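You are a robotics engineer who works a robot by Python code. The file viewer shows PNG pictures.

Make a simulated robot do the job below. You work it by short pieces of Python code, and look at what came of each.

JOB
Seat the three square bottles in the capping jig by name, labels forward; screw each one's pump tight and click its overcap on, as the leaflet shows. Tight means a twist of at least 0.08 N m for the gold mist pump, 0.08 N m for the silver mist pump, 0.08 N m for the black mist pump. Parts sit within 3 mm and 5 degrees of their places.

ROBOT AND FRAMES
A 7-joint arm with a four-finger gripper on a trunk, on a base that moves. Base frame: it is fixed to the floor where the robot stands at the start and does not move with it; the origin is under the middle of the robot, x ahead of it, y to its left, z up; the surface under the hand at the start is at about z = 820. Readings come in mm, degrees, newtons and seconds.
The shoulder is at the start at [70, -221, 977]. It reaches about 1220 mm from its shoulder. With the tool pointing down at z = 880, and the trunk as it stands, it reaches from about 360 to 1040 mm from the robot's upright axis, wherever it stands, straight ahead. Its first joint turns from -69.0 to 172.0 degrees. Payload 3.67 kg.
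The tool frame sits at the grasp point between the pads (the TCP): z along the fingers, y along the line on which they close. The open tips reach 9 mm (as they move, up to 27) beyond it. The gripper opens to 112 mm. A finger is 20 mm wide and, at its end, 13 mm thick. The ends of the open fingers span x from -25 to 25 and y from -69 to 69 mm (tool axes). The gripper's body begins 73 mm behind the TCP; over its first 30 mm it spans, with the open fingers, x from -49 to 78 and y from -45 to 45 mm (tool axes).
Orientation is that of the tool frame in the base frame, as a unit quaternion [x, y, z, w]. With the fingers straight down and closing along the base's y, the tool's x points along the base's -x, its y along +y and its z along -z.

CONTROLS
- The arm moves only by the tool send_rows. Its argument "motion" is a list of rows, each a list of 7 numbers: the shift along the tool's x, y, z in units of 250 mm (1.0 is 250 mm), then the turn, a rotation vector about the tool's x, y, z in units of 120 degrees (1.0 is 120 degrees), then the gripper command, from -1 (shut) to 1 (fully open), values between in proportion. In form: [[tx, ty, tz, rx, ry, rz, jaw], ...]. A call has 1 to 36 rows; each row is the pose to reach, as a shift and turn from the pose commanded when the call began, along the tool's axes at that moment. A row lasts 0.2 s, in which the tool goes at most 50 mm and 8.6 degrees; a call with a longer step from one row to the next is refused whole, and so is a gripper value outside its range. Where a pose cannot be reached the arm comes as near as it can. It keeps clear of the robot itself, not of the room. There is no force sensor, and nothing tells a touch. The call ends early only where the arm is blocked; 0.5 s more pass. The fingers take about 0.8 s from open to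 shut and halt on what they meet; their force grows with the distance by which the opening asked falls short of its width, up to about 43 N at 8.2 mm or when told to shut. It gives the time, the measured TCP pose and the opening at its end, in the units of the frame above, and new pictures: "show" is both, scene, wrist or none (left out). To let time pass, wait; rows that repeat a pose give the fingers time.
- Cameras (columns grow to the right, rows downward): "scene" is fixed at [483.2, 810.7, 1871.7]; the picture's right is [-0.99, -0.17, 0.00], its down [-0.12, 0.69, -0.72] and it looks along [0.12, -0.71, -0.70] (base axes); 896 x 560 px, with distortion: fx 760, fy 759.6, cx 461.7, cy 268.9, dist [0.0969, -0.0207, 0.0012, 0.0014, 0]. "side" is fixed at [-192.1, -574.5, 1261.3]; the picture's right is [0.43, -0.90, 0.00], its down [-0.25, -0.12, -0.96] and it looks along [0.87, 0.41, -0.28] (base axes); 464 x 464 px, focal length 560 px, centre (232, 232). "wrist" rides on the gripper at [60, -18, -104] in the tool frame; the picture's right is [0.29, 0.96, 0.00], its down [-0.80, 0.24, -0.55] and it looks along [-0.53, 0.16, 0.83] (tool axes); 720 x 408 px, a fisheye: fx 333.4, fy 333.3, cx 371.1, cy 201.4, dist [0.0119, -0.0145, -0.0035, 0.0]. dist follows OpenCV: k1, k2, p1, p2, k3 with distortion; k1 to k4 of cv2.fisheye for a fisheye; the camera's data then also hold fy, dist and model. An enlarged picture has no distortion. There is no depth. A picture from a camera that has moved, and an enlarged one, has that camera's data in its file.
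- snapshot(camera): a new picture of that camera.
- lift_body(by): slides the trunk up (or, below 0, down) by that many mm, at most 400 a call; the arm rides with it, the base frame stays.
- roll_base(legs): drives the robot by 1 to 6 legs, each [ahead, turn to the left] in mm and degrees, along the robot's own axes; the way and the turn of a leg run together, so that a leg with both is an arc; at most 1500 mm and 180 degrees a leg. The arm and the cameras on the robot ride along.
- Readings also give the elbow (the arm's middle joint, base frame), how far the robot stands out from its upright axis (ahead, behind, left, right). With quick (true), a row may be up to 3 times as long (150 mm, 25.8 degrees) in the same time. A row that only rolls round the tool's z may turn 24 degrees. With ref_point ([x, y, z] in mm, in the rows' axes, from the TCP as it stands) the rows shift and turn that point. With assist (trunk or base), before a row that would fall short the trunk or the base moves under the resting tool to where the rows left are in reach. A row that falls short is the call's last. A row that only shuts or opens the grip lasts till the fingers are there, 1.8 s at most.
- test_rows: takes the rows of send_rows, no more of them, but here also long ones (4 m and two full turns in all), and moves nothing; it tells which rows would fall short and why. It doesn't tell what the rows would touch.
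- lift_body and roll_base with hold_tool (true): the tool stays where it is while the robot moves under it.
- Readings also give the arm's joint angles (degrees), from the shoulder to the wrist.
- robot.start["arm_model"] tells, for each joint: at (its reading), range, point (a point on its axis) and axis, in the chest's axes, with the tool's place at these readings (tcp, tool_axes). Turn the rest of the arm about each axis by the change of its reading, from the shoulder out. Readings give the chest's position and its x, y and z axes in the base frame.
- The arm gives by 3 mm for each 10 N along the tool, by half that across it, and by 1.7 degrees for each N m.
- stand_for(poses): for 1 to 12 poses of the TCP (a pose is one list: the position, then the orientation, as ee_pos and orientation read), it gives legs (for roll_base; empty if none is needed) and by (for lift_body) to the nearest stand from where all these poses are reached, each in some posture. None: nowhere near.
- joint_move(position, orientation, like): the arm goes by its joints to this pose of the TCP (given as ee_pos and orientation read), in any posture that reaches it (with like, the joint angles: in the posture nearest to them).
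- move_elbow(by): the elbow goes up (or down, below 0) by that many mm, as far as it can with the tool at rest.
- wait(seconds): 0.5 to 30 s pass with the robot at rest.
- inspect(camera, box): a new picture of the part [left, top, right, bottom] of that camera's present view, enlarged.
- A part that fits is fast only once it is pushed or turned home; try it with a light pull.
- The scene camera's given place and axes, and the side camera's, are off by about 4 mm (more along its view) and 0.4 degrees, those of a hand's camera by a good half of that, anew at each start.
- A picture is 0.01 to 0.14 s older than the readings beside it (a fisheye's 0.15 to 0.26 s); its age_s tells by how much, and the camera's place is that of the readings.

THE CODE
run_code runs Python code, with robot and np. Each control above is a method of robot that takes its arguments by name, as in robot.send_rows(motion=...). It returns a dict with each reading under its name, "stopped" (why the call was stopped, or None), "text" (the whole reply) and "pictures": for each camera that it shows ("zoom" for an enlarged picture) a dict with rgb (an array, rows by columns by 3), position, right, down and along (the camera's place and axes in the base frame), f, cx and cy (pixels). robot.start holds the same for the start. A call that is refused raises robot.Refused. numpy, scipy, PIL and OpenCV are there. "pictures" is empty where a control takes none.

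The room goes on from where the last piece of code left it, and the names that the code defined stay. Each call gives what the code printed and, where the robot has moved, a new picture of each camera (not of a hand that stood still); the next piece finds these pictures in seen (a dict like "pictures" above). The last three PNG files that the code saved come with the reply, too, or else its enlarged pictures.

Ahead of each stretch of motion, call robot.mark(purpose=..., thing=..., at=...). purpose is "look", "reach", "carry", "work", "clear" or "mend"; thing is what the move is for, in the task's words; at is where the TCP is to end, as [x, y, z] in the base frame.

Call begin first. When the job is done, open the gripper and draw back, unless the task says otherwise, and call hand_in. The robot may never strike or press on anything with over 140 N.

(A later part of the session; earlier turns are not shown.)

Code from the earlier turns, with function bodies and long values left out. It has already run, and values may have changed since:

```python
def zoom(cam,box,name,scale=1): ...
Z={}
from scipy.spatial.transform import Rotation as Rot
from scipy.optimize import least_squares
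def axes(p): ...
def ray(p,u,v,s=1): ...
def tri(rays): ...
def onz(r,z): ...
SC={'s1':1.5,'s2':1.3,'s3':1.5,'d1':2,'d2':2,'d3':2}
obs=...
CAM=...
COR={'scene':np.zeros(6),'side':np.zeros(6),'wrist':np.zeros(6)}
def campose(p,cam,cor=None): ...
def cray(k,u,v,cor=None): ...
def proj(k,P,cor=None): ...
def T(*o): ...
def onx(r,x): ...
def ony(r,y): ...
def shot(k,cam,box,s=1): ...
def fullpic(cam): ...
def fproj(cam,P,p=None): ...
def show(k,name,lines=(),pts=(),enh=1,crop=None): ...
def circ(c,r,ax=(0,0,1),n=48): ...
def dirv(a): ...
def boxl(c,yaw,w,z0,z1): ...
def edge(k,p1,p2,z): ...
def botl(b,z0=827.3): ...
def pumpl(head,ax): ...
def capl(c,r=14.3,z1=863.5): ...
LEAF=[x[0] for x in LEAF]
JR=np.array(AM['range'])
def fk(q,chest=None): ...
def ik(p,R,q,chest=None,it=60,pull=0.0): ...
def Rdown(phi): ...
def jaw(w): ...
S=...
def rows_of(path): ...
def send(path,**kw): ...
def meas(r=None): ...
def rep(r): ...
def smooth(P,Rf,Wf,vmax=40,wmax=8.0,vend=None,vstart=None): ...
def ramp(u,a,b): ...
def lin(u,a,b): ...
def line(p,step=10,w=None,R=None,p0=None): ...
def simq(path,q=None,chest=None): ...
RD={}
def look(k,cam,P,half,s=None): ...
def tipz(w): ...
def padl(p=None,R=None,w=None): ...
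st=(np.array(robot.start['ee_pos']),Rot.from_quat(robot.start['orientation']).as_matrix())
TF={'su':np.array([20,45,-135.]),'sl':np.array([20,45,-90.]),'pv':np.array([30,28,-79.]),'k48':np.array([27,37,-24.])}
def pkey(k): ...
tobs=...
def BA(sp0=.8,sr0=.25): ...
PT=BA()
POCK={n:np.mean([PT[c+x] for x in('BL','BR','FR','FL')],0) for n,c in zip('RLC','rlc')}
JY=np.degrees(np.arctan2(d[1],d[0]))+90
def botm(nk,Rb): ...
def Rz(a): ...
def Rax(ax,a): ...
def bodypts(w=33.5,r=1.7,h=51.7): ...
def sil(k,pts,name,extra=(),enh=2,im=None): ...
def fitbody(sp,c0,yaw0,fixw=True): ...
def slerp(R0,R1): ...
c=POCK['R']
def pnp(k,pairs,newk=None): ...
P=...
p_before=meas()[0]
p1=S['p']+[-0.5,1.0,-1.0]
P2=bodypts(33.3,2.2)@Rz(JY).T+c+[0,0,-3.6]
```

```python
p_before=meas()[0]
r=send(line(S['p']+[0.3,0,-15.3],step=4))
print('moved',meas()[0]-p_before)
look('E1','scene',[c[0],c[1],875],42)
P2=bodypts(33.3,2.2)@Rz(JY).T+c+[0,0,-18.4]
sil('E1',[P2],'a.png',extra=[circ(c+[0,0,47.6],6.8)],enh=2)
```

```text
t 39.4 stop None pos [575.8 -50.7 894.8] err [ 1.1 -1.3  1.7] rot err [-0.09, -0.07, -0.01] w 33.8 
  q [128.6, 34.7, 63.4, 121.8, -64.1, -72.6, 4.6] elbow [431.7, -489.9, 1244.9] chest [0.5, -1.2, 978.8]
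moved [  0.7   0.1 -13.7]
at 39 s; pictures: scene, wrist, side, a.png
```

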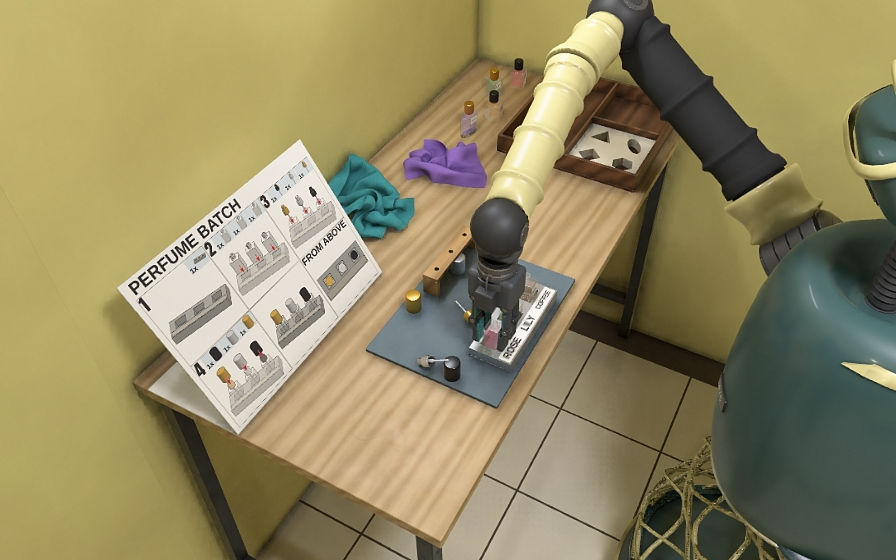

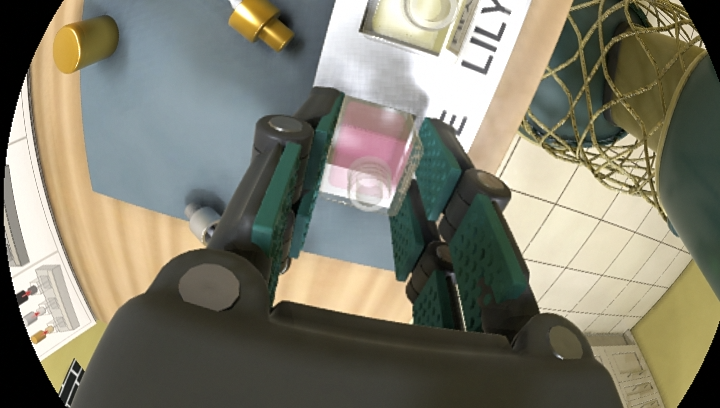

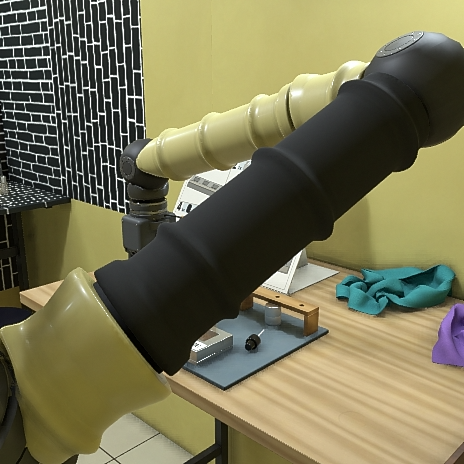

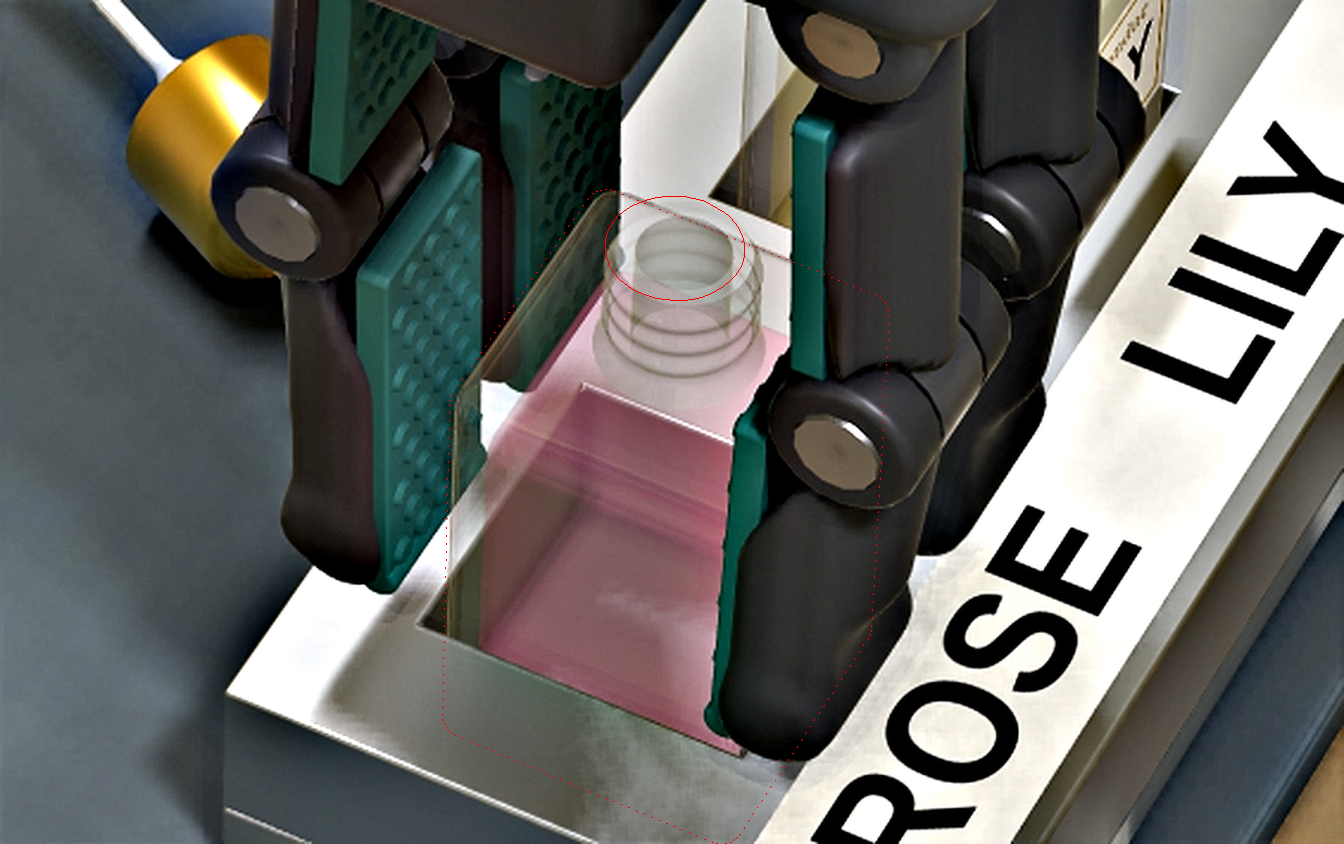

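```python
MAT=826.9;JT=852.5;NECK=JT+47.6;SHO=NECK-14.2
def gridbox(x,y,z,st=5):
    ax=[np.linspace(a,b,max(2,int(abs(b-a)/st)+1)) for a,b in (x,y,z)];G=np.stack(np.meshgrid(*ax,indexing='ij'),-1).reshape(-1,3)
    m=np.zeros(len(G),bool)
    for i,(a,b) in enumerate((x,y,z)): m|=np.isclose(G[:,i],a)|np.isclose(G[:,i],b)
    return G[m]
_gc={}
def gpts(w):
    w=round(w)
    if w in _gc: return _gc[w]
    t=tipz(w);L=[]
    for sy in(-1,1):
        for sx in(-1,1):
            L.append(np.c_[(g:=gridbox((sx*4.5,sx*25.5),(sy*w/2,sy*(w/2+13)),(t-46,t),3)),np.zeros(len(g))])
            for x in(8,15,22):
                for u in np.linspace(0,1,9): L.append([[sx*x,sy*((w/2+13)*(1-u)+28*u),(t-49)*(1-u)-78*u,8.5]])
    for b in [((-32,32),(-43,43),(-142,-76)),((-49,-32),(-18,18),(-126,-88))]: g=gridbox(*b,7);L.append(np.c_[g,np.zeros(len(g))])
    L.append([[67,-20,-114,23],[48,-14,-125,10],[0,0,-160,38],[0,0,-185,38],[0,0,-221,52]])
    _gc[w]=np.concatenate(L);return _gc[w]
def dbox(P,c,yaw,hx,hy,z0,z1):
    q=(P-np.array([c[0],c[1],(z0+z1)/2]))@Rz(yaw);d=np.abs(q)-[hx,hy,(z1-z0)/2]
    return np.linalg.norm(np.maximum(d,0),axis=1)+np.minimum(d.max(1),0)
def dcyl(P,c,r,z0,z1):
    d=np.c_[np.hypot(P[:,0]-c[0],P[:,1]-c[1])-r,np.abs(P[:,2]-(z0+z1)/2)-(z1-z0)/2]
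    return np.linalg.norm(np.maximum(d,0),axis=1)+np.minimum(d.max(1),0)
jc=np.mean([PT[k] for k in('jBL','jBR','jFR','jFL')],0);kc=np.mean([PT[k] for k in('kBL','kBR','kFR','kFL')],0);RT=kc[2]
KY=np.degrees(np.arctan2(*(PT['kBL']-PT['kBR'])[[1,0]]))+90
ln=np.cross(LEAF[1]-LEAF[0],LEAF[3]-LEAF[0]);ln/=np.linalg.norm(ln);ln*=-np.sign(ln[0])
mc=np.array([622,-137.])
CAPS={'B':T(('e',904,366),('f',287,381))[0],'G':PT['capG'],'S':T(('s2',385,341),('d2',490,354))[0]};print(CAPS,jc,kc,KY)
OBS={'mat':lambda P:dbox(P,mc,JY,130,170,820,MAT),'table':lambda P:dbox(P,POCK['L']-dirv(JY)*220,JY,340,900,780,821),
'jig':lambda P:dbox(P,jc,JY,40,100,MAT,JT),'rack':lambda P:dbox(P,kc,KY,16,80,RT-6,RT),
'racklegs':lambda P:np.minimum(*[dbox(P,kc+dirv(KY+90)*s*76,KY,16,4,MAT,RT) for s in(-1,1)]),
'leaf':lambda P:np.maximum((P-LEAF[0])@ln,P[:,2]-1090)}
for n in 'RLC':
    OBS['bot'+n]=lambda P,n=n:dbox(P,POCK[n],JY,16.8,16.8,JT,SHO);OBS['neck'+n]=lambda P,n=n:dcyl(P,POCK[n],7.7,SHO,NECK)
for n in 'BGS': OBS['cap'+n]=lambda P,n=n:dcyl(P,CAPS[n],14.3,MAT,862.5)
def clear(p,R,w,skip=(),extra=None):
    G=gpts(w)
    if extra is not None: G=np.r_[G,extra]
    P=G[:,:3]@R.T+p
    return {k:round(float((f(P)-G[:,3]).min()),1) for k,f in OBS.items() if k not in skip}
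def worst(d,n=4): return sorted(d.items(),key=lambda x:x[1])[:n]
def pathclear(path,skip=(),extra=None,n=5):
    best={}
    prev=(S['p'],S['R'],S['w'])
    for i,(p,R,w) in enumerate(path):
        for k,v in clear(p,R,w,skip,extra).items():
            if k not in best or v<best[k][0]: best[k]=(v,i)
    return sorted(best.items(),key=lambda x:x[1][0])[:n]
def pumpR(a,n,th,sx):
    "a: head->tip, n: across, the way the tool points; th lean towards the tip; sx=+1 camera on the tube's side"
    t=np.radians(th);z=n*np.cos(t)+a*np.sin(t);x=sx*(a*np.cos(t)-n*np.sin(t));return np.stack([x,np.cross(z,x),z],1)
def pumpTCP(cb,a,n,th,s0,n0):
    "head-side tip corner at s0 along, n0 across from the collar's bottom centre cb"
    t=np.radians(th);z=n*np.cos(t)+a*np.sin(t);e=a*np.cos(t)-n*np.sin(t);return cb+a*s0+n*n0+25*e-27*z
DOWN=np.array([0,0,-1.])
q=np.array(S['last']['joint angles'])
def bestik(p,R,chest=None,N=14,seed=0):
    rs=np.random.RandomState(seed);out=[]
    for i in range(N):
        q0=np.array([rs.uniform(90,165),rs.uniform(0,60),rs.uniform(0,90),120,rs.uniform(-150,150),rs.uniform(-90,90),rs.uniform(-150,150)])
        qq,e=ik(p,R,q0,chest,it=80)
        if e<1e-3: out.append((np.minimum(qq-JR[:,0],JR[:,1]-qq).min(),qq,fk(qq,chest)[2][3]))
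    return sorted(out,key=lambda x:-x[0])
for n,hs in {'L':[-60,-45,-30,-19,0],'R':[-110,-90,-60,-30,130,160],'C':[-19,20,45,70,100,130]}.items():
    for h in hs:
        R=pumpR(DOWN,dirv(h),8,-1);p=pumpTCP(np.r_[POCK[n][:2],NECK+11],DOWN,dirv(h),8,-26,9)
        o=bestik(p,R,N=6);print(n,h,worst(clear(p,R,21),3),[(round(a),b.round(),c.round()) for a,b,c in o[:1]])
```

```text
{'B': array([638.3,  14.7, 862.4]), 'G': array([ 736.8, -127.7,  862.4]), 'S': array([ 673.1, -240.5,  861.8])} [ 546.9 -111.1  852.4] [ 687.1 -243.3  872.3] 161.24191664579843
L -60 [('botL', 1.2), ('neckL', 2.8), ('botR', 3.3)] [(1, array([ 27.,  -8., 137., 131., -93., 114.,  23.]), array([ 326., -127.,  534.]))]
L -45 [('botL', 1.2), ('neckL', 2.8), ('botR', 10.9)] [(5, array([ 24.,  -5., 136., 139., -80., 109.,  22.]), array([ 307., -150.,  519.]))]
L -30 [('botL', 1.2), ('neckL', 2.8), ('botR', 21.0)] []
L -19 [('botL', 1.2), ('neckL', 2.8), ('botR', 24.6)] []
L 0 [('botL', 1.2), ('neckL', 2.8), ('botC', 16.5)] []
R -110 [('botR', 1.2), ('neckR', 2.8), ('capB', 27.2)] [(1, array([ 137.,  -20.,   28.,   98.,  -41., -114.,  -18.]), array([ 421.,  -30., 1313.]))]
R -90 [('botR', 1.2), ('neckR', 2.8), ('jig', 34.6)] [(2, array([ 137.,  -14.,   39.,  107.,  -58., -113.,  -16.]), array([ 428.,  -70., 1325.]))]
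R -60 [('botR', 1.2), ('neckR', 2.8), ('botL', 29.2)] [(3, array([ 137.,   -7.,   49.,  123.,  -84., -112.,  -16.]), array([ 438., -128., 1335.]))]
R -30 [('botR', 1.2), ('neckR', 2.8), ('botL', 24.7)] [(4, array([141.,  -3.,  48., 140.,  69., 103., 162.]), array([ 412., -163., 1367.]))]
R 130 [('botR', 1.2), ('neckR', 2.8), ('botL', 7.6)] [(38, array([119.,  43.,  47., 106.,  14., -76.,  65.]), array([ 432., -554., 1151.]))]
R 160 [('botR', 1.2), ('neckR', 2.8), ('botL', 24.5)] [(13, array([ 111.,   32.,   55.,   94.,    4., -102.,   64.]), array([ 505., -468., 1126.]))]
C -19 [('botC', 1.2), ('neckC', 2.8), ('botL', 24.7)] []
C 20 [('botC', 1.2), ('neckC', 2.8), ('botL', 28.7)] []
C 45 [('botC', 1.2), ('neckC', 2.8), ('jig', 34.6)] []
C 70 [('botC', 1.2), ('neckC', 2.8), ('jig', 34.6)] [(5, array([145.,  89.,  30., 139., -15., -21.,  99.]), array([ 113., -741.,  984.]))]
C 100 [('botC', 1.2), ('neckC', 2.8), ('jig', 34.6)] [(21, array([141.,  68.,  26., 123.,  12., -56.,  69.]), array([ 229., -696., 1122.]))]
C 130 [('botC', 1.2), ('neckC', 2.8), ('rack', 16.5)] [(32, array([103.,  63.,  70., 110.,  -4., -83.,  81.]), array([ 330., -671., 1026.]))]
at 39 s; pictures: none, as the robot has not moved
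```

```python
def unit(v): v=np.array(v,float);return v/np.linalg.norm(v)
gt,gh=T(('b',591,81),('d3',704,348))[0],T(('b',878,441),('d3',298,385))[0]
print(gt,gh,PT['Gd_tip'],PT['Bk_tip'],PT['Bk_head'])
def flat(tip,head):
    a=unit((tip-head)*[1,1,0]);cb=(tip+head)/2-a*5.5;cb[2]=MAT+10.5;return cb,a
cbG,aG=flat(gt,gh);cbK,aK=flat(PT['Bk_tip'],PT['Bk_head'])
for nm,cb,a in(('gold',cbG,aG),('black',cbK,aK)):
    R=pumpR(a,DOWN,10,-1);p=pumpTCP(cb,a,DOWN,10,-25,8.5)
    print(nm,cb,np.round(a,3).tolist(),p,worst(clear(p,R,31),5),ik(p,R,q))
tipS=T(('e',839,333),('f',295,291))[0];cbS=T(('e',573,346),('f',560,407))[0];aS=unit(tipS-cbS);nS=unit(DOWN-aS*(DOWN@aS))
for th,s0,n0 in[(8,-24,7),(5,-24,7),(8,-22,8),(0,-24,7),(0,-22,8)]:
    R=pumpR(aS,nS,th,-1);p=pumpTCP(cbS,aS,nS,th,s0,n0);print('silver',th,s0,n0,p,worst(clear(p,R,31),4),[(round(a),b.round(),c.round()) for a,b,c in bestik(p,R,N=6)[:1]])
for n in 'RLC':
    for h in(135,145):
        R=pumpR(DOWN,dirv(h),10,-1);p=pumpTCP(np.r_[POCK[n][:2],NECK+11],DOWN,dirv(h),10,-25,8.5)
        print(n,h,worst(clear(p,R,31),5),[(round(a),b.round(),c.round()) for a,b,c in bestik(p,R,N=4)[:1]])
look('I1','scene',cbG,45);show('I1','a.png',pumpl(cbG-29*aG,aG))
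```

```text
[ 659.  -150.6  837. ] [614.6 -97.1 838. ] [ 659.  -150.6  837. ] [ 620.2 -246.4  836.9] [ 551.1 -245.5  836.9]
gold [ 633.3 -119.6  837.4] [0.639, -0.77, -0.0] [ 630.  -115.7  859.8] [('mat', 1.9), ('jig', 4.3), ('table', 7.8), ('botL', 8.2), ('neckL', 18.0)] (array([156.9,  -2.9,  14.7, 120.4, -22. , -34.2,  82.9]), np.float64(5.921567614810286e-06))
black [ 580.2 -245.9  837.4] [1.0, -0.013, 0.0] [ 575.1 -245.8  859.8] [('jig', -1.2), ('mat', 1.9), ('table', 7.8), ('botC', 12.2), ('neckC', 27.2)] (array([148.7,  50.2,  34.3, 131.6, -76. , -61.1,  63.8]), np.float64(4.1977282882551265e-08))
silver 8 -24 7 [690.4   1.  865. ] [('mat', 1.0), ('capB', 5.6), ('table', 6.9), ('jig', 34.4)] [(0, array([ 135.,   -5.,   14.,   86., -164.,   85.,   28.]), array([ 463., -170., 1317.]))]
silver 5 -24 7 [688.6   1.6 864.9] [('mat', 1.0), ('capB', 4.2), ('table', 6.9), ('jig', 32.8)] [(0, array([ 136.,   -6.,   13.,   88., -164.,   82.,   28.]), array([ 453., -161., 1327.]))]
silver 8 -22 8 [688.3   1.7 865.3] [('mat', 1.2), ('capB', 3.8), ('table', 7.1), ('jig', 33.1)] [(0, array([ 135.,   -5.,   14.,   86., -164.,   84.,   28.]), array([ 462., -170., 1318.]))]
silver 0 -24 7 [685.6   2.7 864.5] [('mat', 1.0), ('capB', 2.2), ('table', 6.9), ('jig', 30.6)] [(1, array([  75.,   24.,  119.,   90.,  -67., -114.,  -85.]), array([ 546., -407.,  873.]))]
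silver 0 -22 8 [683.5   3.4 864.8] [('capB', 0.6), ('mat', 1.3), ('table', 7.2), ('jig', 29.4)] [(1, array([  75.,   24.,  119.,   91.,  -67., -114.,  -85.]), array([ 545., -407.,  872.]))]
R 135 [('botR', 0.5), ('neckR', 7.8), ('botL', 9.9), ('neckL', 18.9), ('rack', 19.6)] [(35, array([116.,  42.,  51., 104.,   9., -80.,  68.]), array([ 443., -548., 1138.]))]
R 145 [('botR', 0.5), ('neckR', 7.8), ('botL', 14.1), ('rack', 19.1), ('racklegs', 19.1)] [(26, array([115.,  38.,  52.,  99.,   7., -89.,  66.]), array([ 469., -516., 1138.]))]
L 135 [('botL', 0.5), ('neckL', 7.8), ('botC', 10.0), ('rack', 17.8), ('neckC', 19.1)] [(32, array([120.,  48.,  47., 106.,   7., -83.,  67.]), array([ 402., -588., 1141.]))]
L 145 [('botL', 0.5), ('neckL', 7.8), ('botC', 14.2), ('rack', 16.5), ('botR', 20.8)] [(23, array([118.,  44.,  49., 103.,   4., -92.,  65.]), array([ 432., -559., 1140.]))]
C 135 [('botC', 0.5), ('neckC', 7.8), ('rack', 17.8), ('botL', 22.7), ('racklegs', 25.4)] [(28, array([123.,  54.,  44., 108.,   3., -87.,  68.]), array([ 357., -628., 1131.]))]
C 145 [('botC', 0.5), ('neckC', 7.8), ('rack', 16.6), ('botL', 20.8), ('capS', 24.0)] [(20, array([120.,  50.,  47., 105.,   1., -95.,  66.]), array([ 390., -602., 1133.]))]
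at 39 s; pictures: a.png
```

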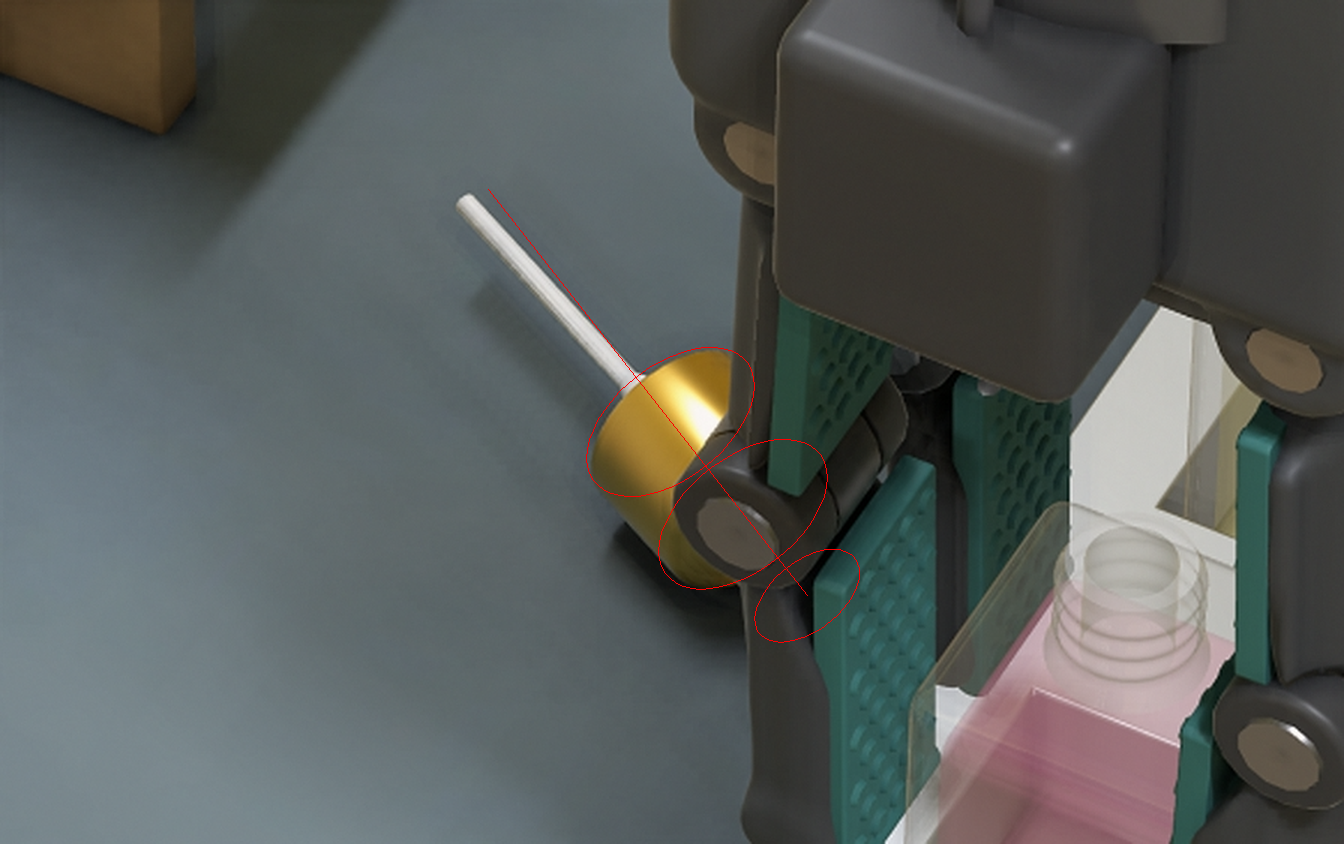

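```python
gt=onz(cray('I1',465,202),MAT+10.5);aG=unit((gt-cbG)*[1,1,0]);cbG=gt-40*aG;print(gt,aG*100,cbG)
OFF=np.array([1.2,-1.2,0.3])
Rg=pumpR(aG,DOWN,10,-1);pg=pumpTCP(cbG,aG,DOWN,10,-25,8.5)-OFF
p0=S['p'].copy();R0=S['R'];sl=slerp(R0,Rg)
up=[(p0,R0,48)]+line(p0+[0,0,42],step=21,w=48);p1=up[-1][0]
path=smooth([p1,[605,-85,942],pg+[0,0,72],pg+[0,0,32]],lambda u:sl(lin(u,0,.7)),lambda u:48-17*lin(u,0,.6),vend=8,vstart=20,wmax=8.4)
print(len(path),pathclear(up+path),robot.test_rows(motion=rows_of(up+path))['text'])
robot.mark(purpose='clear',thing='ROSE bottle',at=list(p1));send(up)
robot.mark(purpose='reach',thing='gold mist pump',at=list(pg));send(path)
RD['J3']=meas();shot('J3','wrist',[250,0,500,250],1.7);show('J3','c.png',padl()+pumpl(cbG-29*aG,aG),pts=[PT[k] for k in['rBL','rBR','lBL','lBR','jBL']])
look('J1','scene',cbG+[0,0,20],60);show('J1','a.png',padl()+pumpl(cbG-29*aG,aG))
```

```text
[ 661.1 -148.2  837.4] [ 69.7 -71.7  -0. ] [ 633.2 -119.5  837.4]
17 [('botR', (4.8, 0)), ('jig', (10.8, 19)), ('neckR', (11.6, 9)), ('botL', (17.3, 19)), ('neckL', (20.2, 19))] every row is in reach
t 40.7 stop None pos [575.2 -48.8 936. ] err [0.5 0.6 0.9] rot err [0.07, -0.09, -0.01] w 47.8 
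  q [131.2, 34.9, 65.3, 120.1, -60.3, -75.7, 3.0] elbow [415.5, -492.8, 1257.9] chest [1.3, 0.1, 975.0]
t 44.6 stop None pos [ 628.8 -116.5  892.1] err [ 0.3 -1.8  0.6] rot err [0.2, 0.2, -0.02] w 31.5 
  q [143.9, 27.5, 41.6, 119.9, -62.6, -61.6, 111.7] elbow [368.9, -439.0, 1343.3] chest [1.3, -0.5, 977.6]
at 45 s; pictures: scene, wrist, side, c.png, a.png
```

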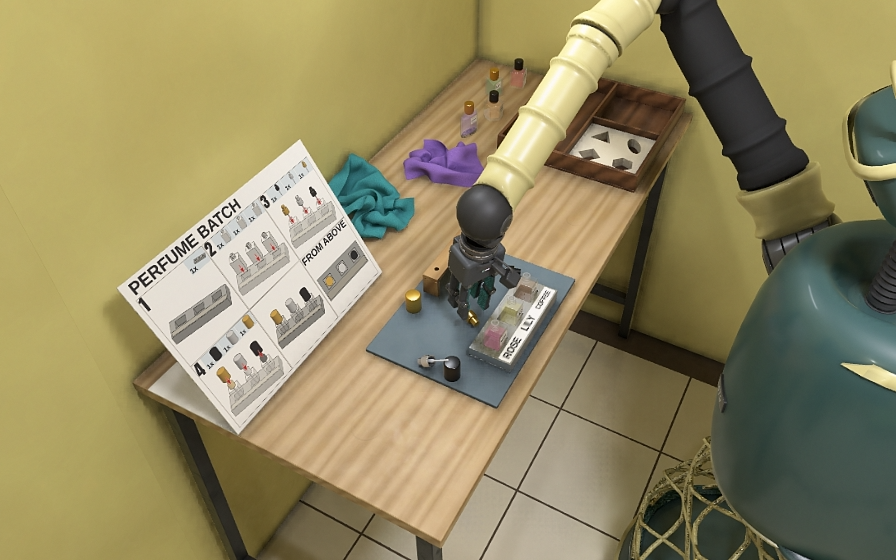

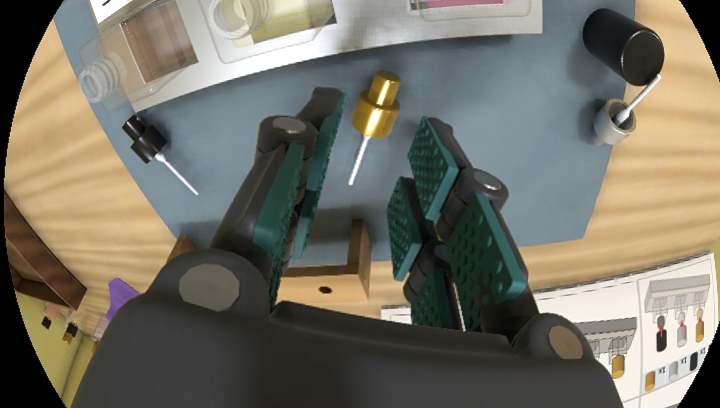

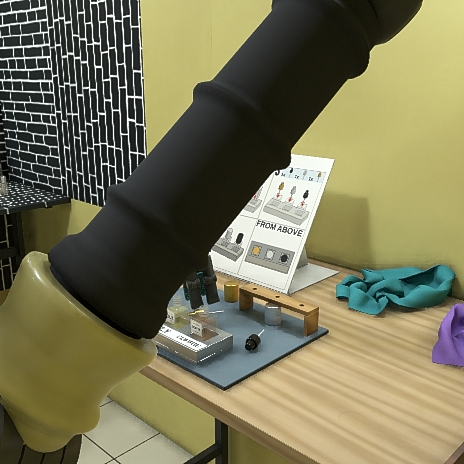

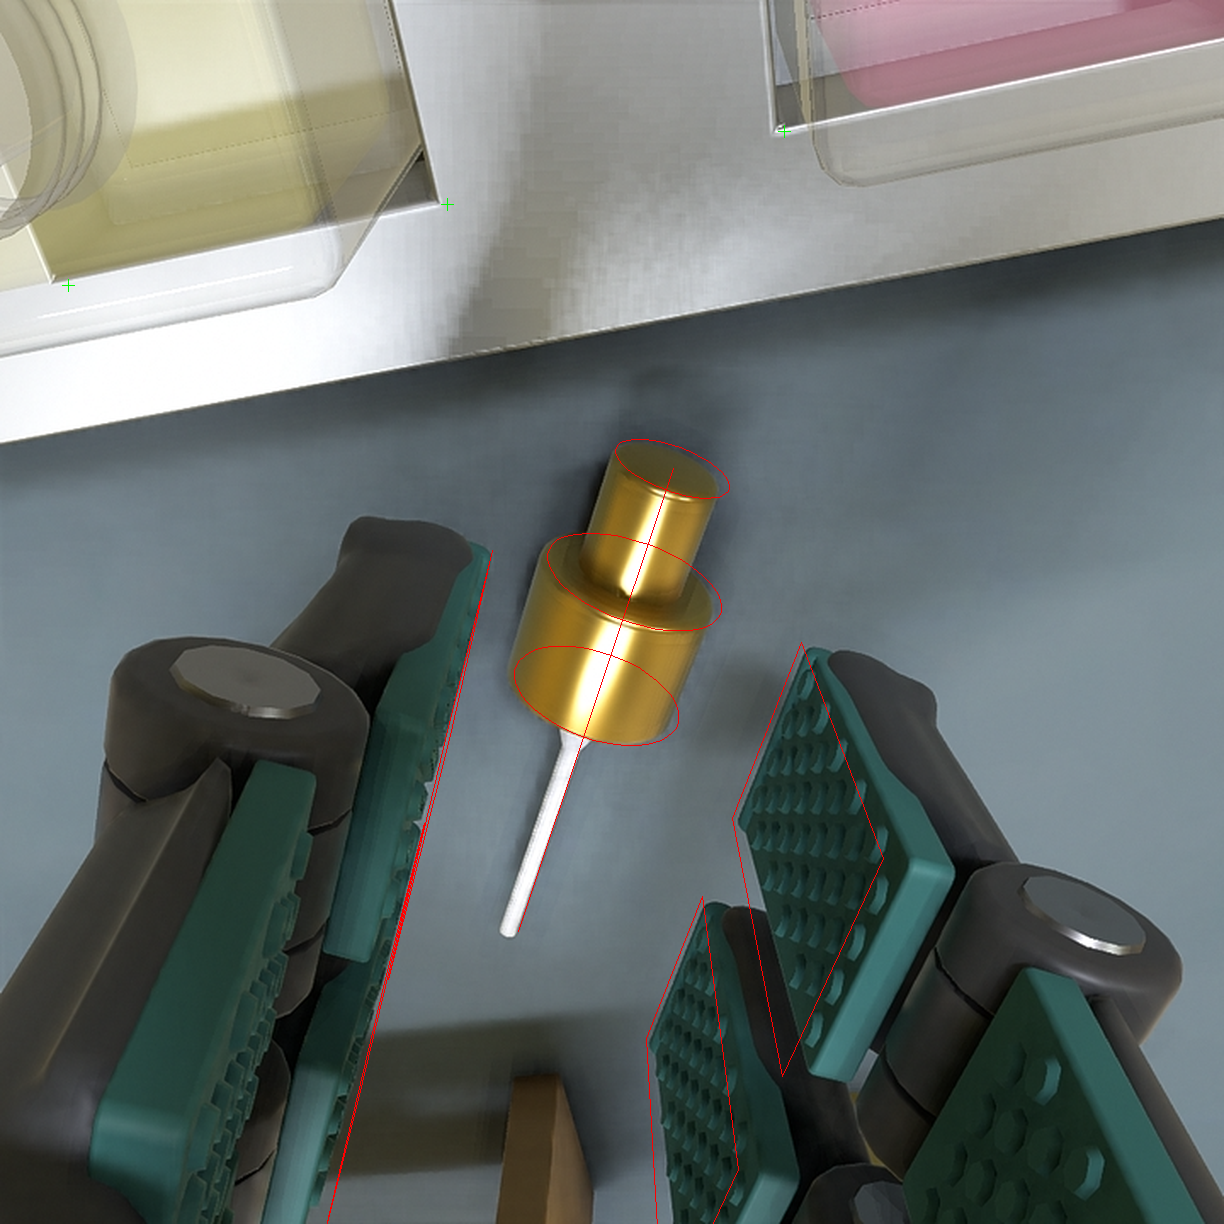

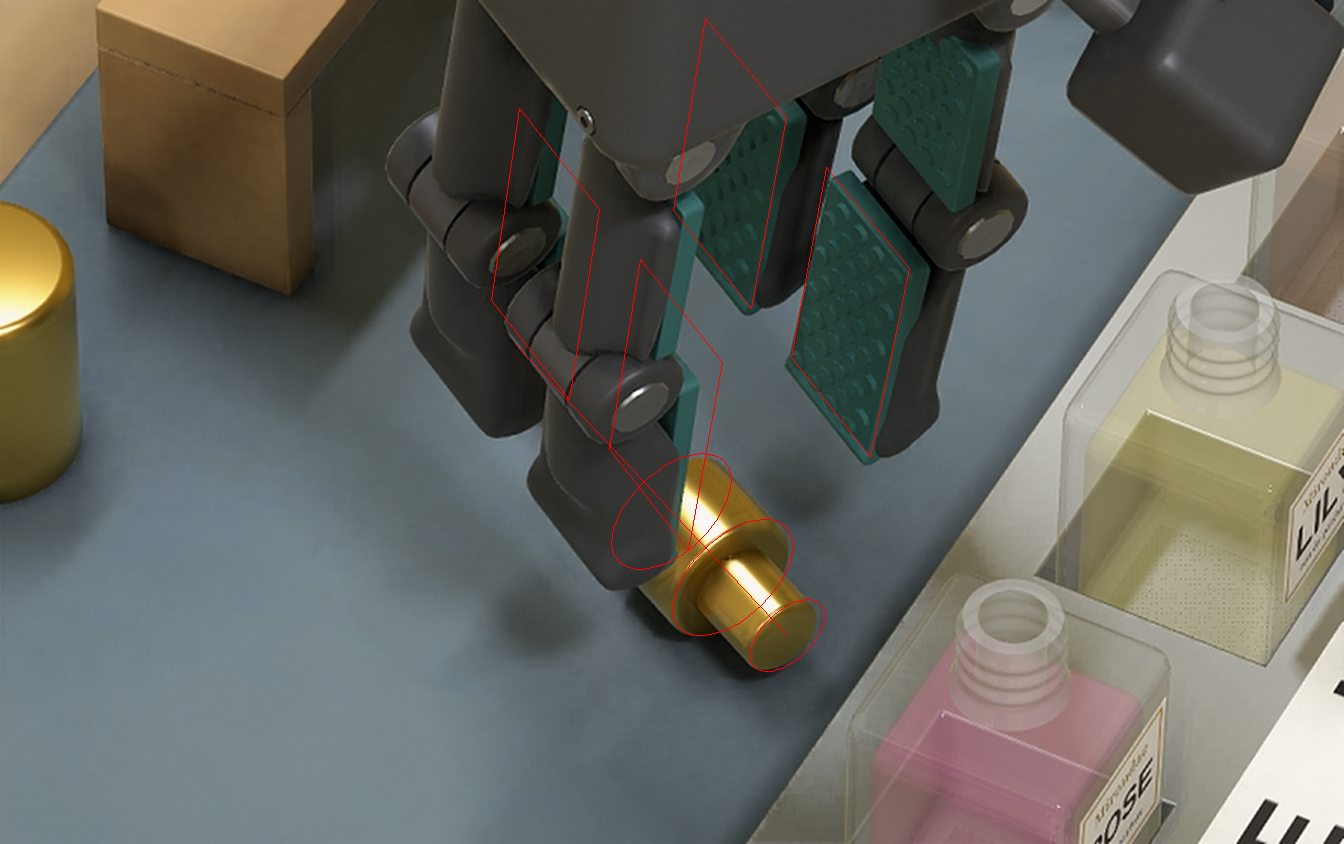

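```python
path=smooth([S['p'],pg],lambda u:Rg,lambda u:31,vend=4)+[(pg,Rg,15.5)]
r=send(path)
RD['J3']=meas();shot('J3','wrist',[280,30,480,260],1.7);show('J3','c.png',padl()+pumpl(cbG-29*aG,aG))
look('J1','scene',cbG+[0,0,20],50);show('J1','a.png',padl()+pumpl(cbG-29*aG,aG))
look('J2','side',cbG+[0,0,20],60);show('J2','b.png',padl()+pumpl(cbG-29*aG,aG))
```

```text
t 46.4 stop None pos [ 629.4 -113.7  858.5] err [ 0.9  1.  -1. ] rot err [0.11, -0.01, -0.01] w 20.7 
  q [142.1, 26.5, 40.1, 120.8, -65.0, -58.6, 113.7] elbow [383.8, -433.9, 1334.4] chest [1.1, -0.7, 977.1]
at 46 s; pictures: scene, wrist, side, c.png, a.png, b.png
```

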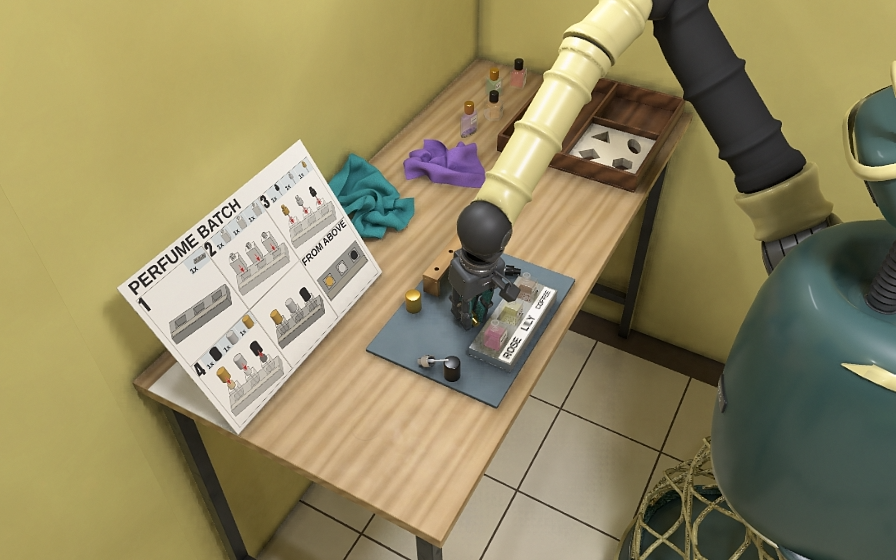

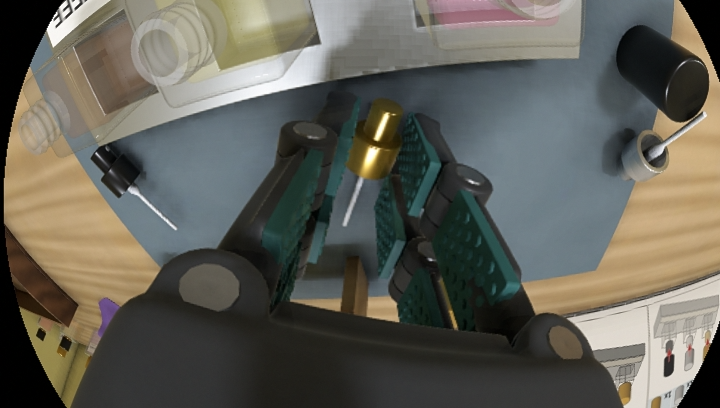

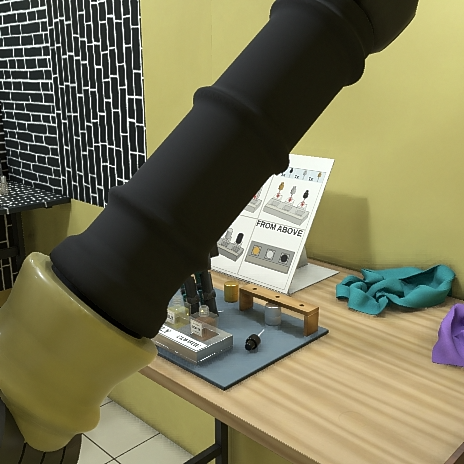

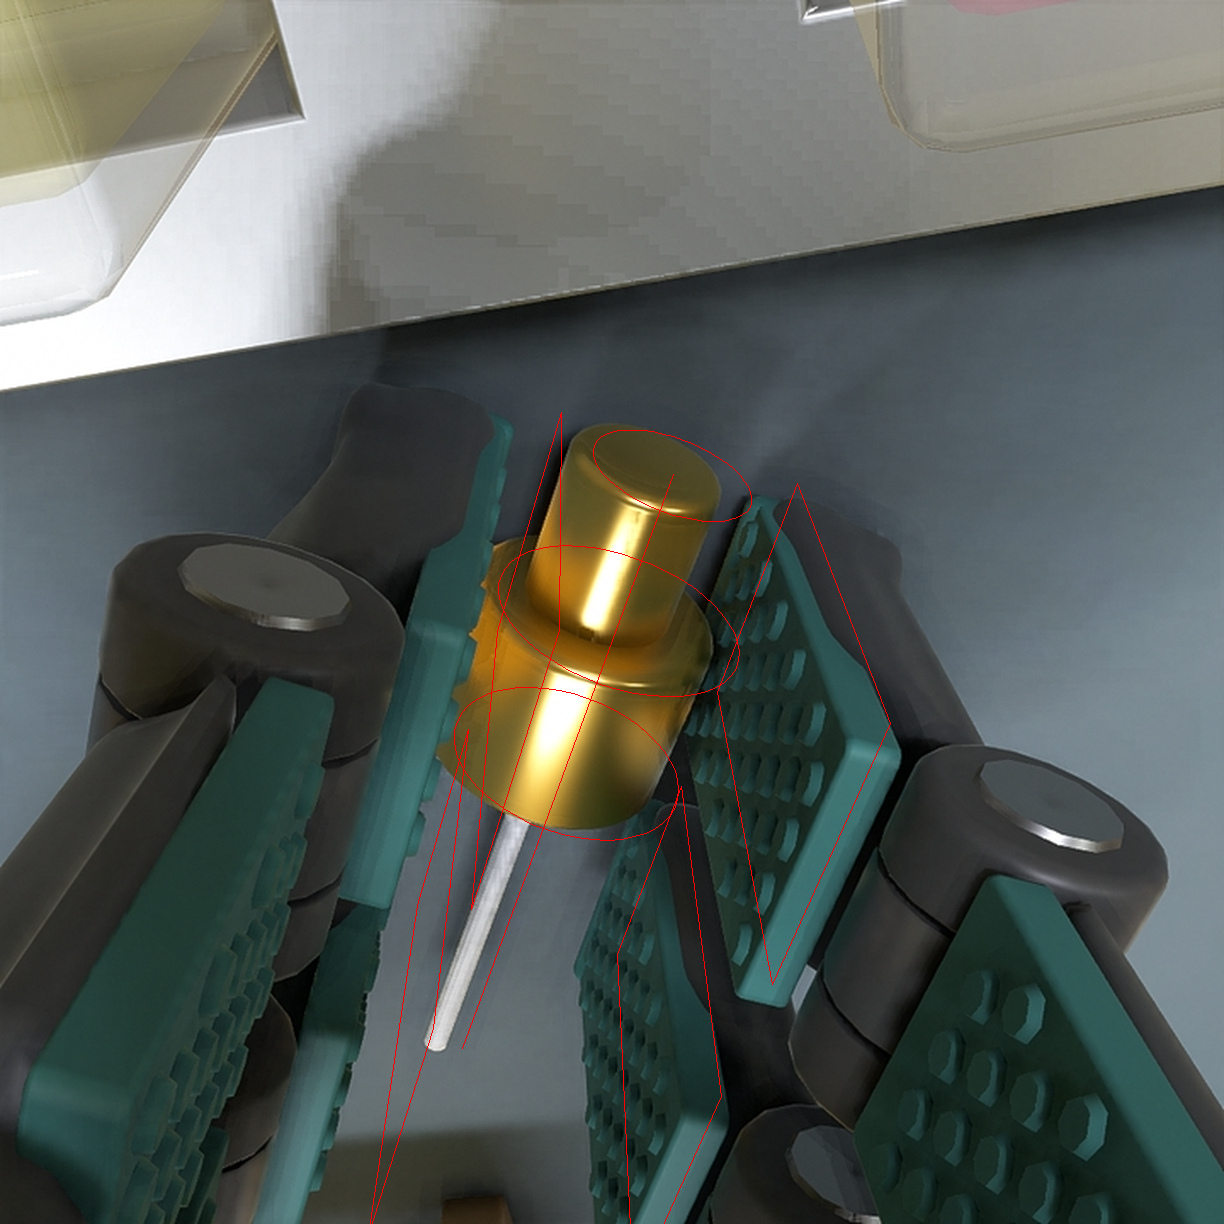

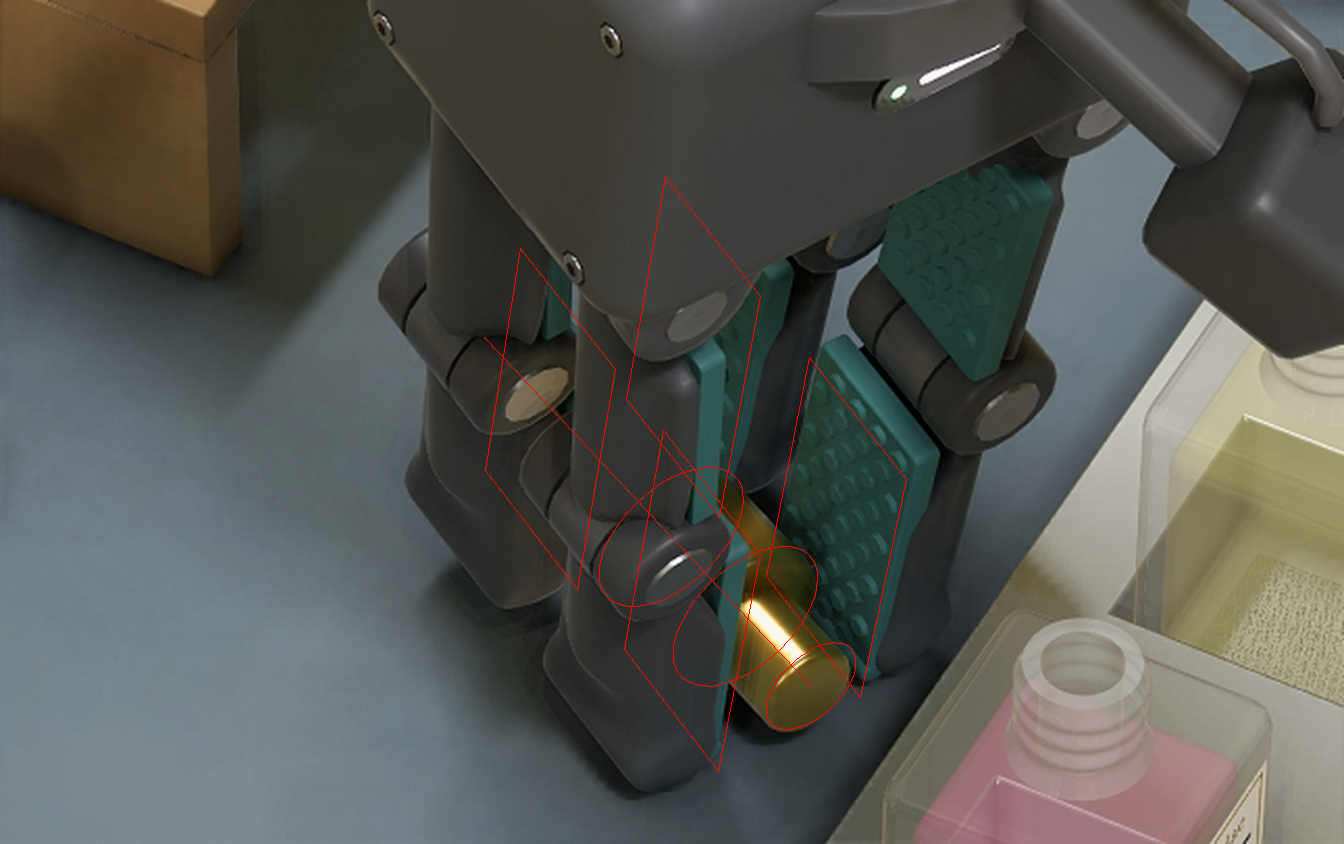

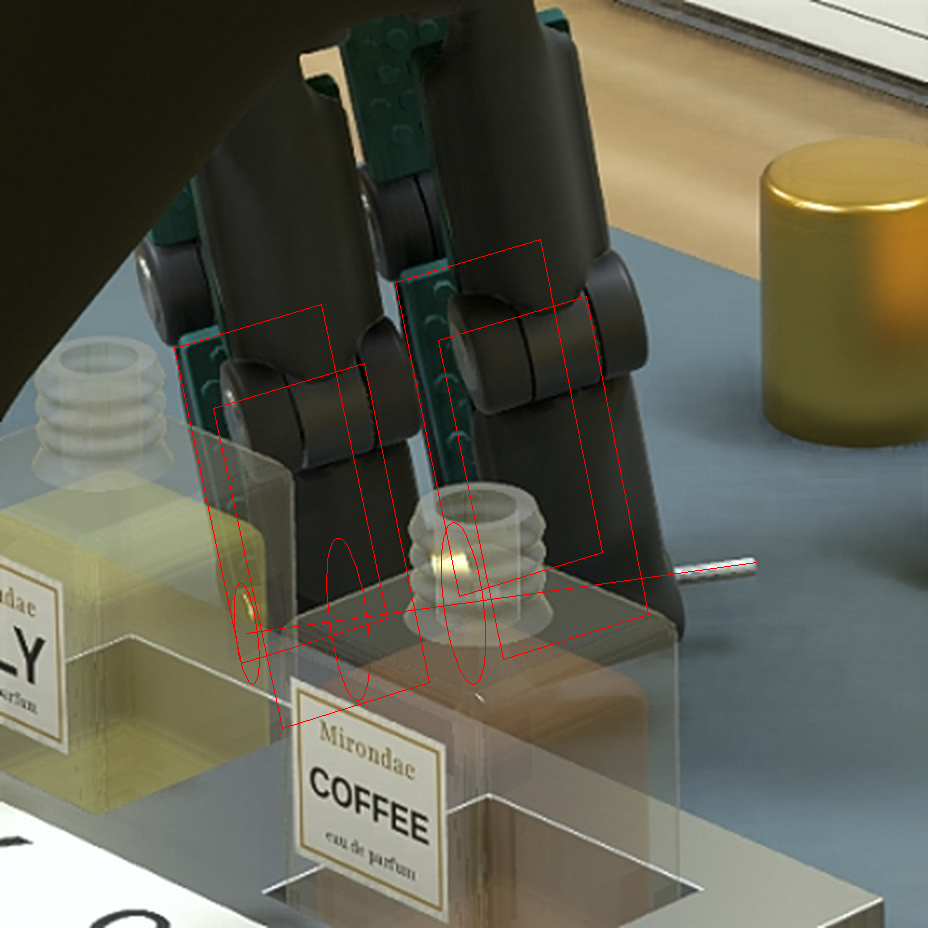

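```python
def tray(k,u,v):
    o,d=cray(k,u,v);p,R=RD[k];return R.T@(o-p),R.T@d
def onplane(r,ax,val): o,d=r;return o+d*(val-o[ax])/d[ax]
for k,pts in{'J3':[(265,587),(1050,805)],'D3r':[(1,466)],'H3':[(138,768),(1158,1052)],'A3':[(1017,900)]}.items():
    for uv in pts: print(k,onplane(tray(k,*uv),0,26.8))
print('pad tips',[onplane(tray('J3',*uv),2,26.5) for uv in[(512,422),(762,497),(655,803)]])
print('tip',T(('J3',436,1045),('J2',757,566)),onz(cray('J3',436,1045),837.4),'head',T(('J3',643,470),('J1',808,690)))
x=pnp('J3',[(PT['lBL'],(303,118)),(PT['rBR'],(803,22))])
p,R=meas()
for n,sx,sy,uv in[('sl',1,1,(573,267)),('su',1,1,(611,39)),('sl',-1,1,(384,28)),('pv',1,1,(697,317))]: print(n,proj('J1',p+R@(TF[n]*[sx,sy,1]))-uv)
print('tip',T(('J3f',436,1045),('J2',757,566)),'head',T(('J3f',643,470),('J1',808,690)))
```

```text
J3 [ 26.8 -26.4 -28.7]
J3 [ 26.8  17.2 -28.9]
D3r [ 26.8 -31.4 -22.5]
H3 [ 26.8 -30.4 -22.3]
H3 [ 26.8  28.3 -22.7]
A3 [ 26.8  38.3 -22. ]
pad tips [array([ 23.2, -14.1,  26.5]), array([23.2,  7.8, 26.5]), array([-7.2,  8.4, 26.5])]
tip (array([ 658.3, -149.7,  838.4]), [0.1, 0.1]) [ 659.3 -150.4  837.4] head (array([ 613.7, -101.9,  833. ]), [0.3, 0.3])
pnp [2.2, 1.78, -0.11, -0.05, 0.0, 0.16] max res 0.1143924985342003
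sl [-1.3 20.4]
su [-2.6 21.5]
sl [-1.9 18.5]
pv [-3.7 17.7]
tip (array([ 661.3, -148.4,  837.2]), [0.3, 0.3]) head (array([613.6, -98.9, 836.8]), [0.3, 0.3])
at 46 s; pictures: none, as the robot has not moved
```

```python
w0=robot.start['pictures']['wrist'];A0=axes(w0);CT_R=A0@st[1];CT_p=st[1].T@(w0['position']-st[0]);print(CT_p,np.round(CT_R,3).tolist())
def wpose(k):
    A=axes(Z[k]);R=A.T@CT_R;return np.array(Z[k]['position'])-R@CT_p,R
for k in ['A3','A4','B3','D3','F3','F4','D3r','H3','J3']: print(k,wpose(k)[0]-RD[k][0],np.round(np.degrees(Rot.from_matrix(wpose(k)[1]@RD[k][1].T).as_rotvec()),2).tolist())
print(S['p']+OFF)
```

```text
[  60.7  -18.7 -104.1] [[0.287, 0.958, -0.001], [-0.797, 0.238, -0.555], [-0.531, 0.16, 0.832]]
A3 [ 1.2  1.9 -1. ] [-0.02, 0.24, 0.19]
A4 [ 1.2  1.9 -1. ] [-0.02, 0.24, 0.19]
B3 [-0.6  1.1 -0.2] [-0.08, -0.01, 0.17]
D3 [ 0.4  0.3 -1. ] [-0.1, 0.01, -0.09]
F3 [ 0.9  2.1 -0.7] [0.1, -0.08, 0.06]
F4 [ 0.9  2.1 -0.7] [0.1, -0.08, 0.06]
D3r [-0.1  0.4 -1.4] [0.04, 0.1, 0.12]
H3 [-0.8  0.3 -2.2] [-0.08, -0.17, 0.05]
J3 [-0.9 -2.2  1. ] [0.06, 0.24, 0.09]
[ 629.7 -115.9  859.8]
at 46 s; pictures: none, as the robot has not moved
```

```python
CT_p=np.array([60.,-18,-104])
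for w,ks in {'w1':['g1','g2','w1','w2','g3'],'A3':['A1','A2','A3','A4','A5','A6'],'B3':['B1','B2','B3'],'D3':['D1','D2','D3'],'H3':['H3'],'J3':['J3','J1','J2']}.items():
    wp=wpose(w)
    for k in ks: RD[k]=wp
def keep(k,nk): Z[nk]=Z[k];CAM[nk]=CAM[k];SC[nk]=SC[k];RD[nk]=RD.get(k)
keep('H3','H3k');keep('J3','J3k');keep('J1','J1k')
for n,uv in {'rBR':(440,579),'rFR':(774,682),'rFL':(666,976),'lBL':(516,267),'lFL':(883,391)}.items(): obs[n].append(('H3k',*uv))
obs['lBL'].append(('J3k',303,118));obs['rBR'].append(('J3k',803,22))
TF['k21']=np.array([26.8,23.5,-22.])
tobs+=[('sl',1,1,'J1k',573,267),('su',1,1,'J1k',611,39),('sl',-1,1,'J1k',384,28),('pv',1,1,'J1k',697,317),('k34',1,-1,'H3k',138,768),('k34',1,1,'H3k',1158,1052),('k21',1,-1,'J3k',265,587),('k21',1,1,'J3k',1050,805)]
old=PT;PT=BA(1.0,.25)
for k in ['nC','nR','lBL','cFR']: print(k,PT[k],PT[k]-old[k])
```

```text
scene [0.64, 1.82, 5.71, 0.04, 0.1, -0.02]
side [-1.34, -1.12, -1.87, -0.09, 0.02, -0.11]
wrist [1.43, -0.57, -1.15, -0.04, 0.19, -0.02]
tool res k34 -1 -1 B1 [-0.  -0.8]
pose [551.79, -482.3, 1132.78] [0.36, 0.3, -0.19, 0.0, 0.04, 0.13]
pose [557.34, -115.03, 914.46] [-0.94, -0.28, 0.6, -0.08, 0.03, -1.2]
pose [577.27, -52.25, 914.7] [-1.06, 0.21, -0.49, 0.04, -0.0, 0.02]
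pose [605.55, -270.24, 935.56] [0.53, -1.07, -0.25, -0.19, -0.12, -0.1]
pose [627.48, -115.89, 859.5] [1.81, 0.33, 0.1, -0.04, -0.18, 0.05]
pose [637.61, -78.25, 887.46] [-0.25, 0.33, 0.4, 0.14, -0.07, 0.1]
{'su': [18.9, 40.4, -129.9], 'sl': [19.0, 40.5, -88.0], 'pv': [26.6, 28.1, -78.9], 'k48': [26.2, 37.5, -23.6], 'k34': [26.5, 30.1, -23.1], 'k21': [26.2, 23.3, -23.2]}
rms 0.7520792330879195
nC [635.2 -77.5 893.2] [-0.6  0.1  1.1]
nR [729.1 -62.6 893.7] [-0.8  0.2  1.2]
lBL [ 577.5 -102.7  853.6] [-0.6 -0.   1.2]
cFR [ 511.  -186.6  853.7] [-0.4 -0.1  1.2]
at 46 s; pictures: none, as the robot has not moved
```

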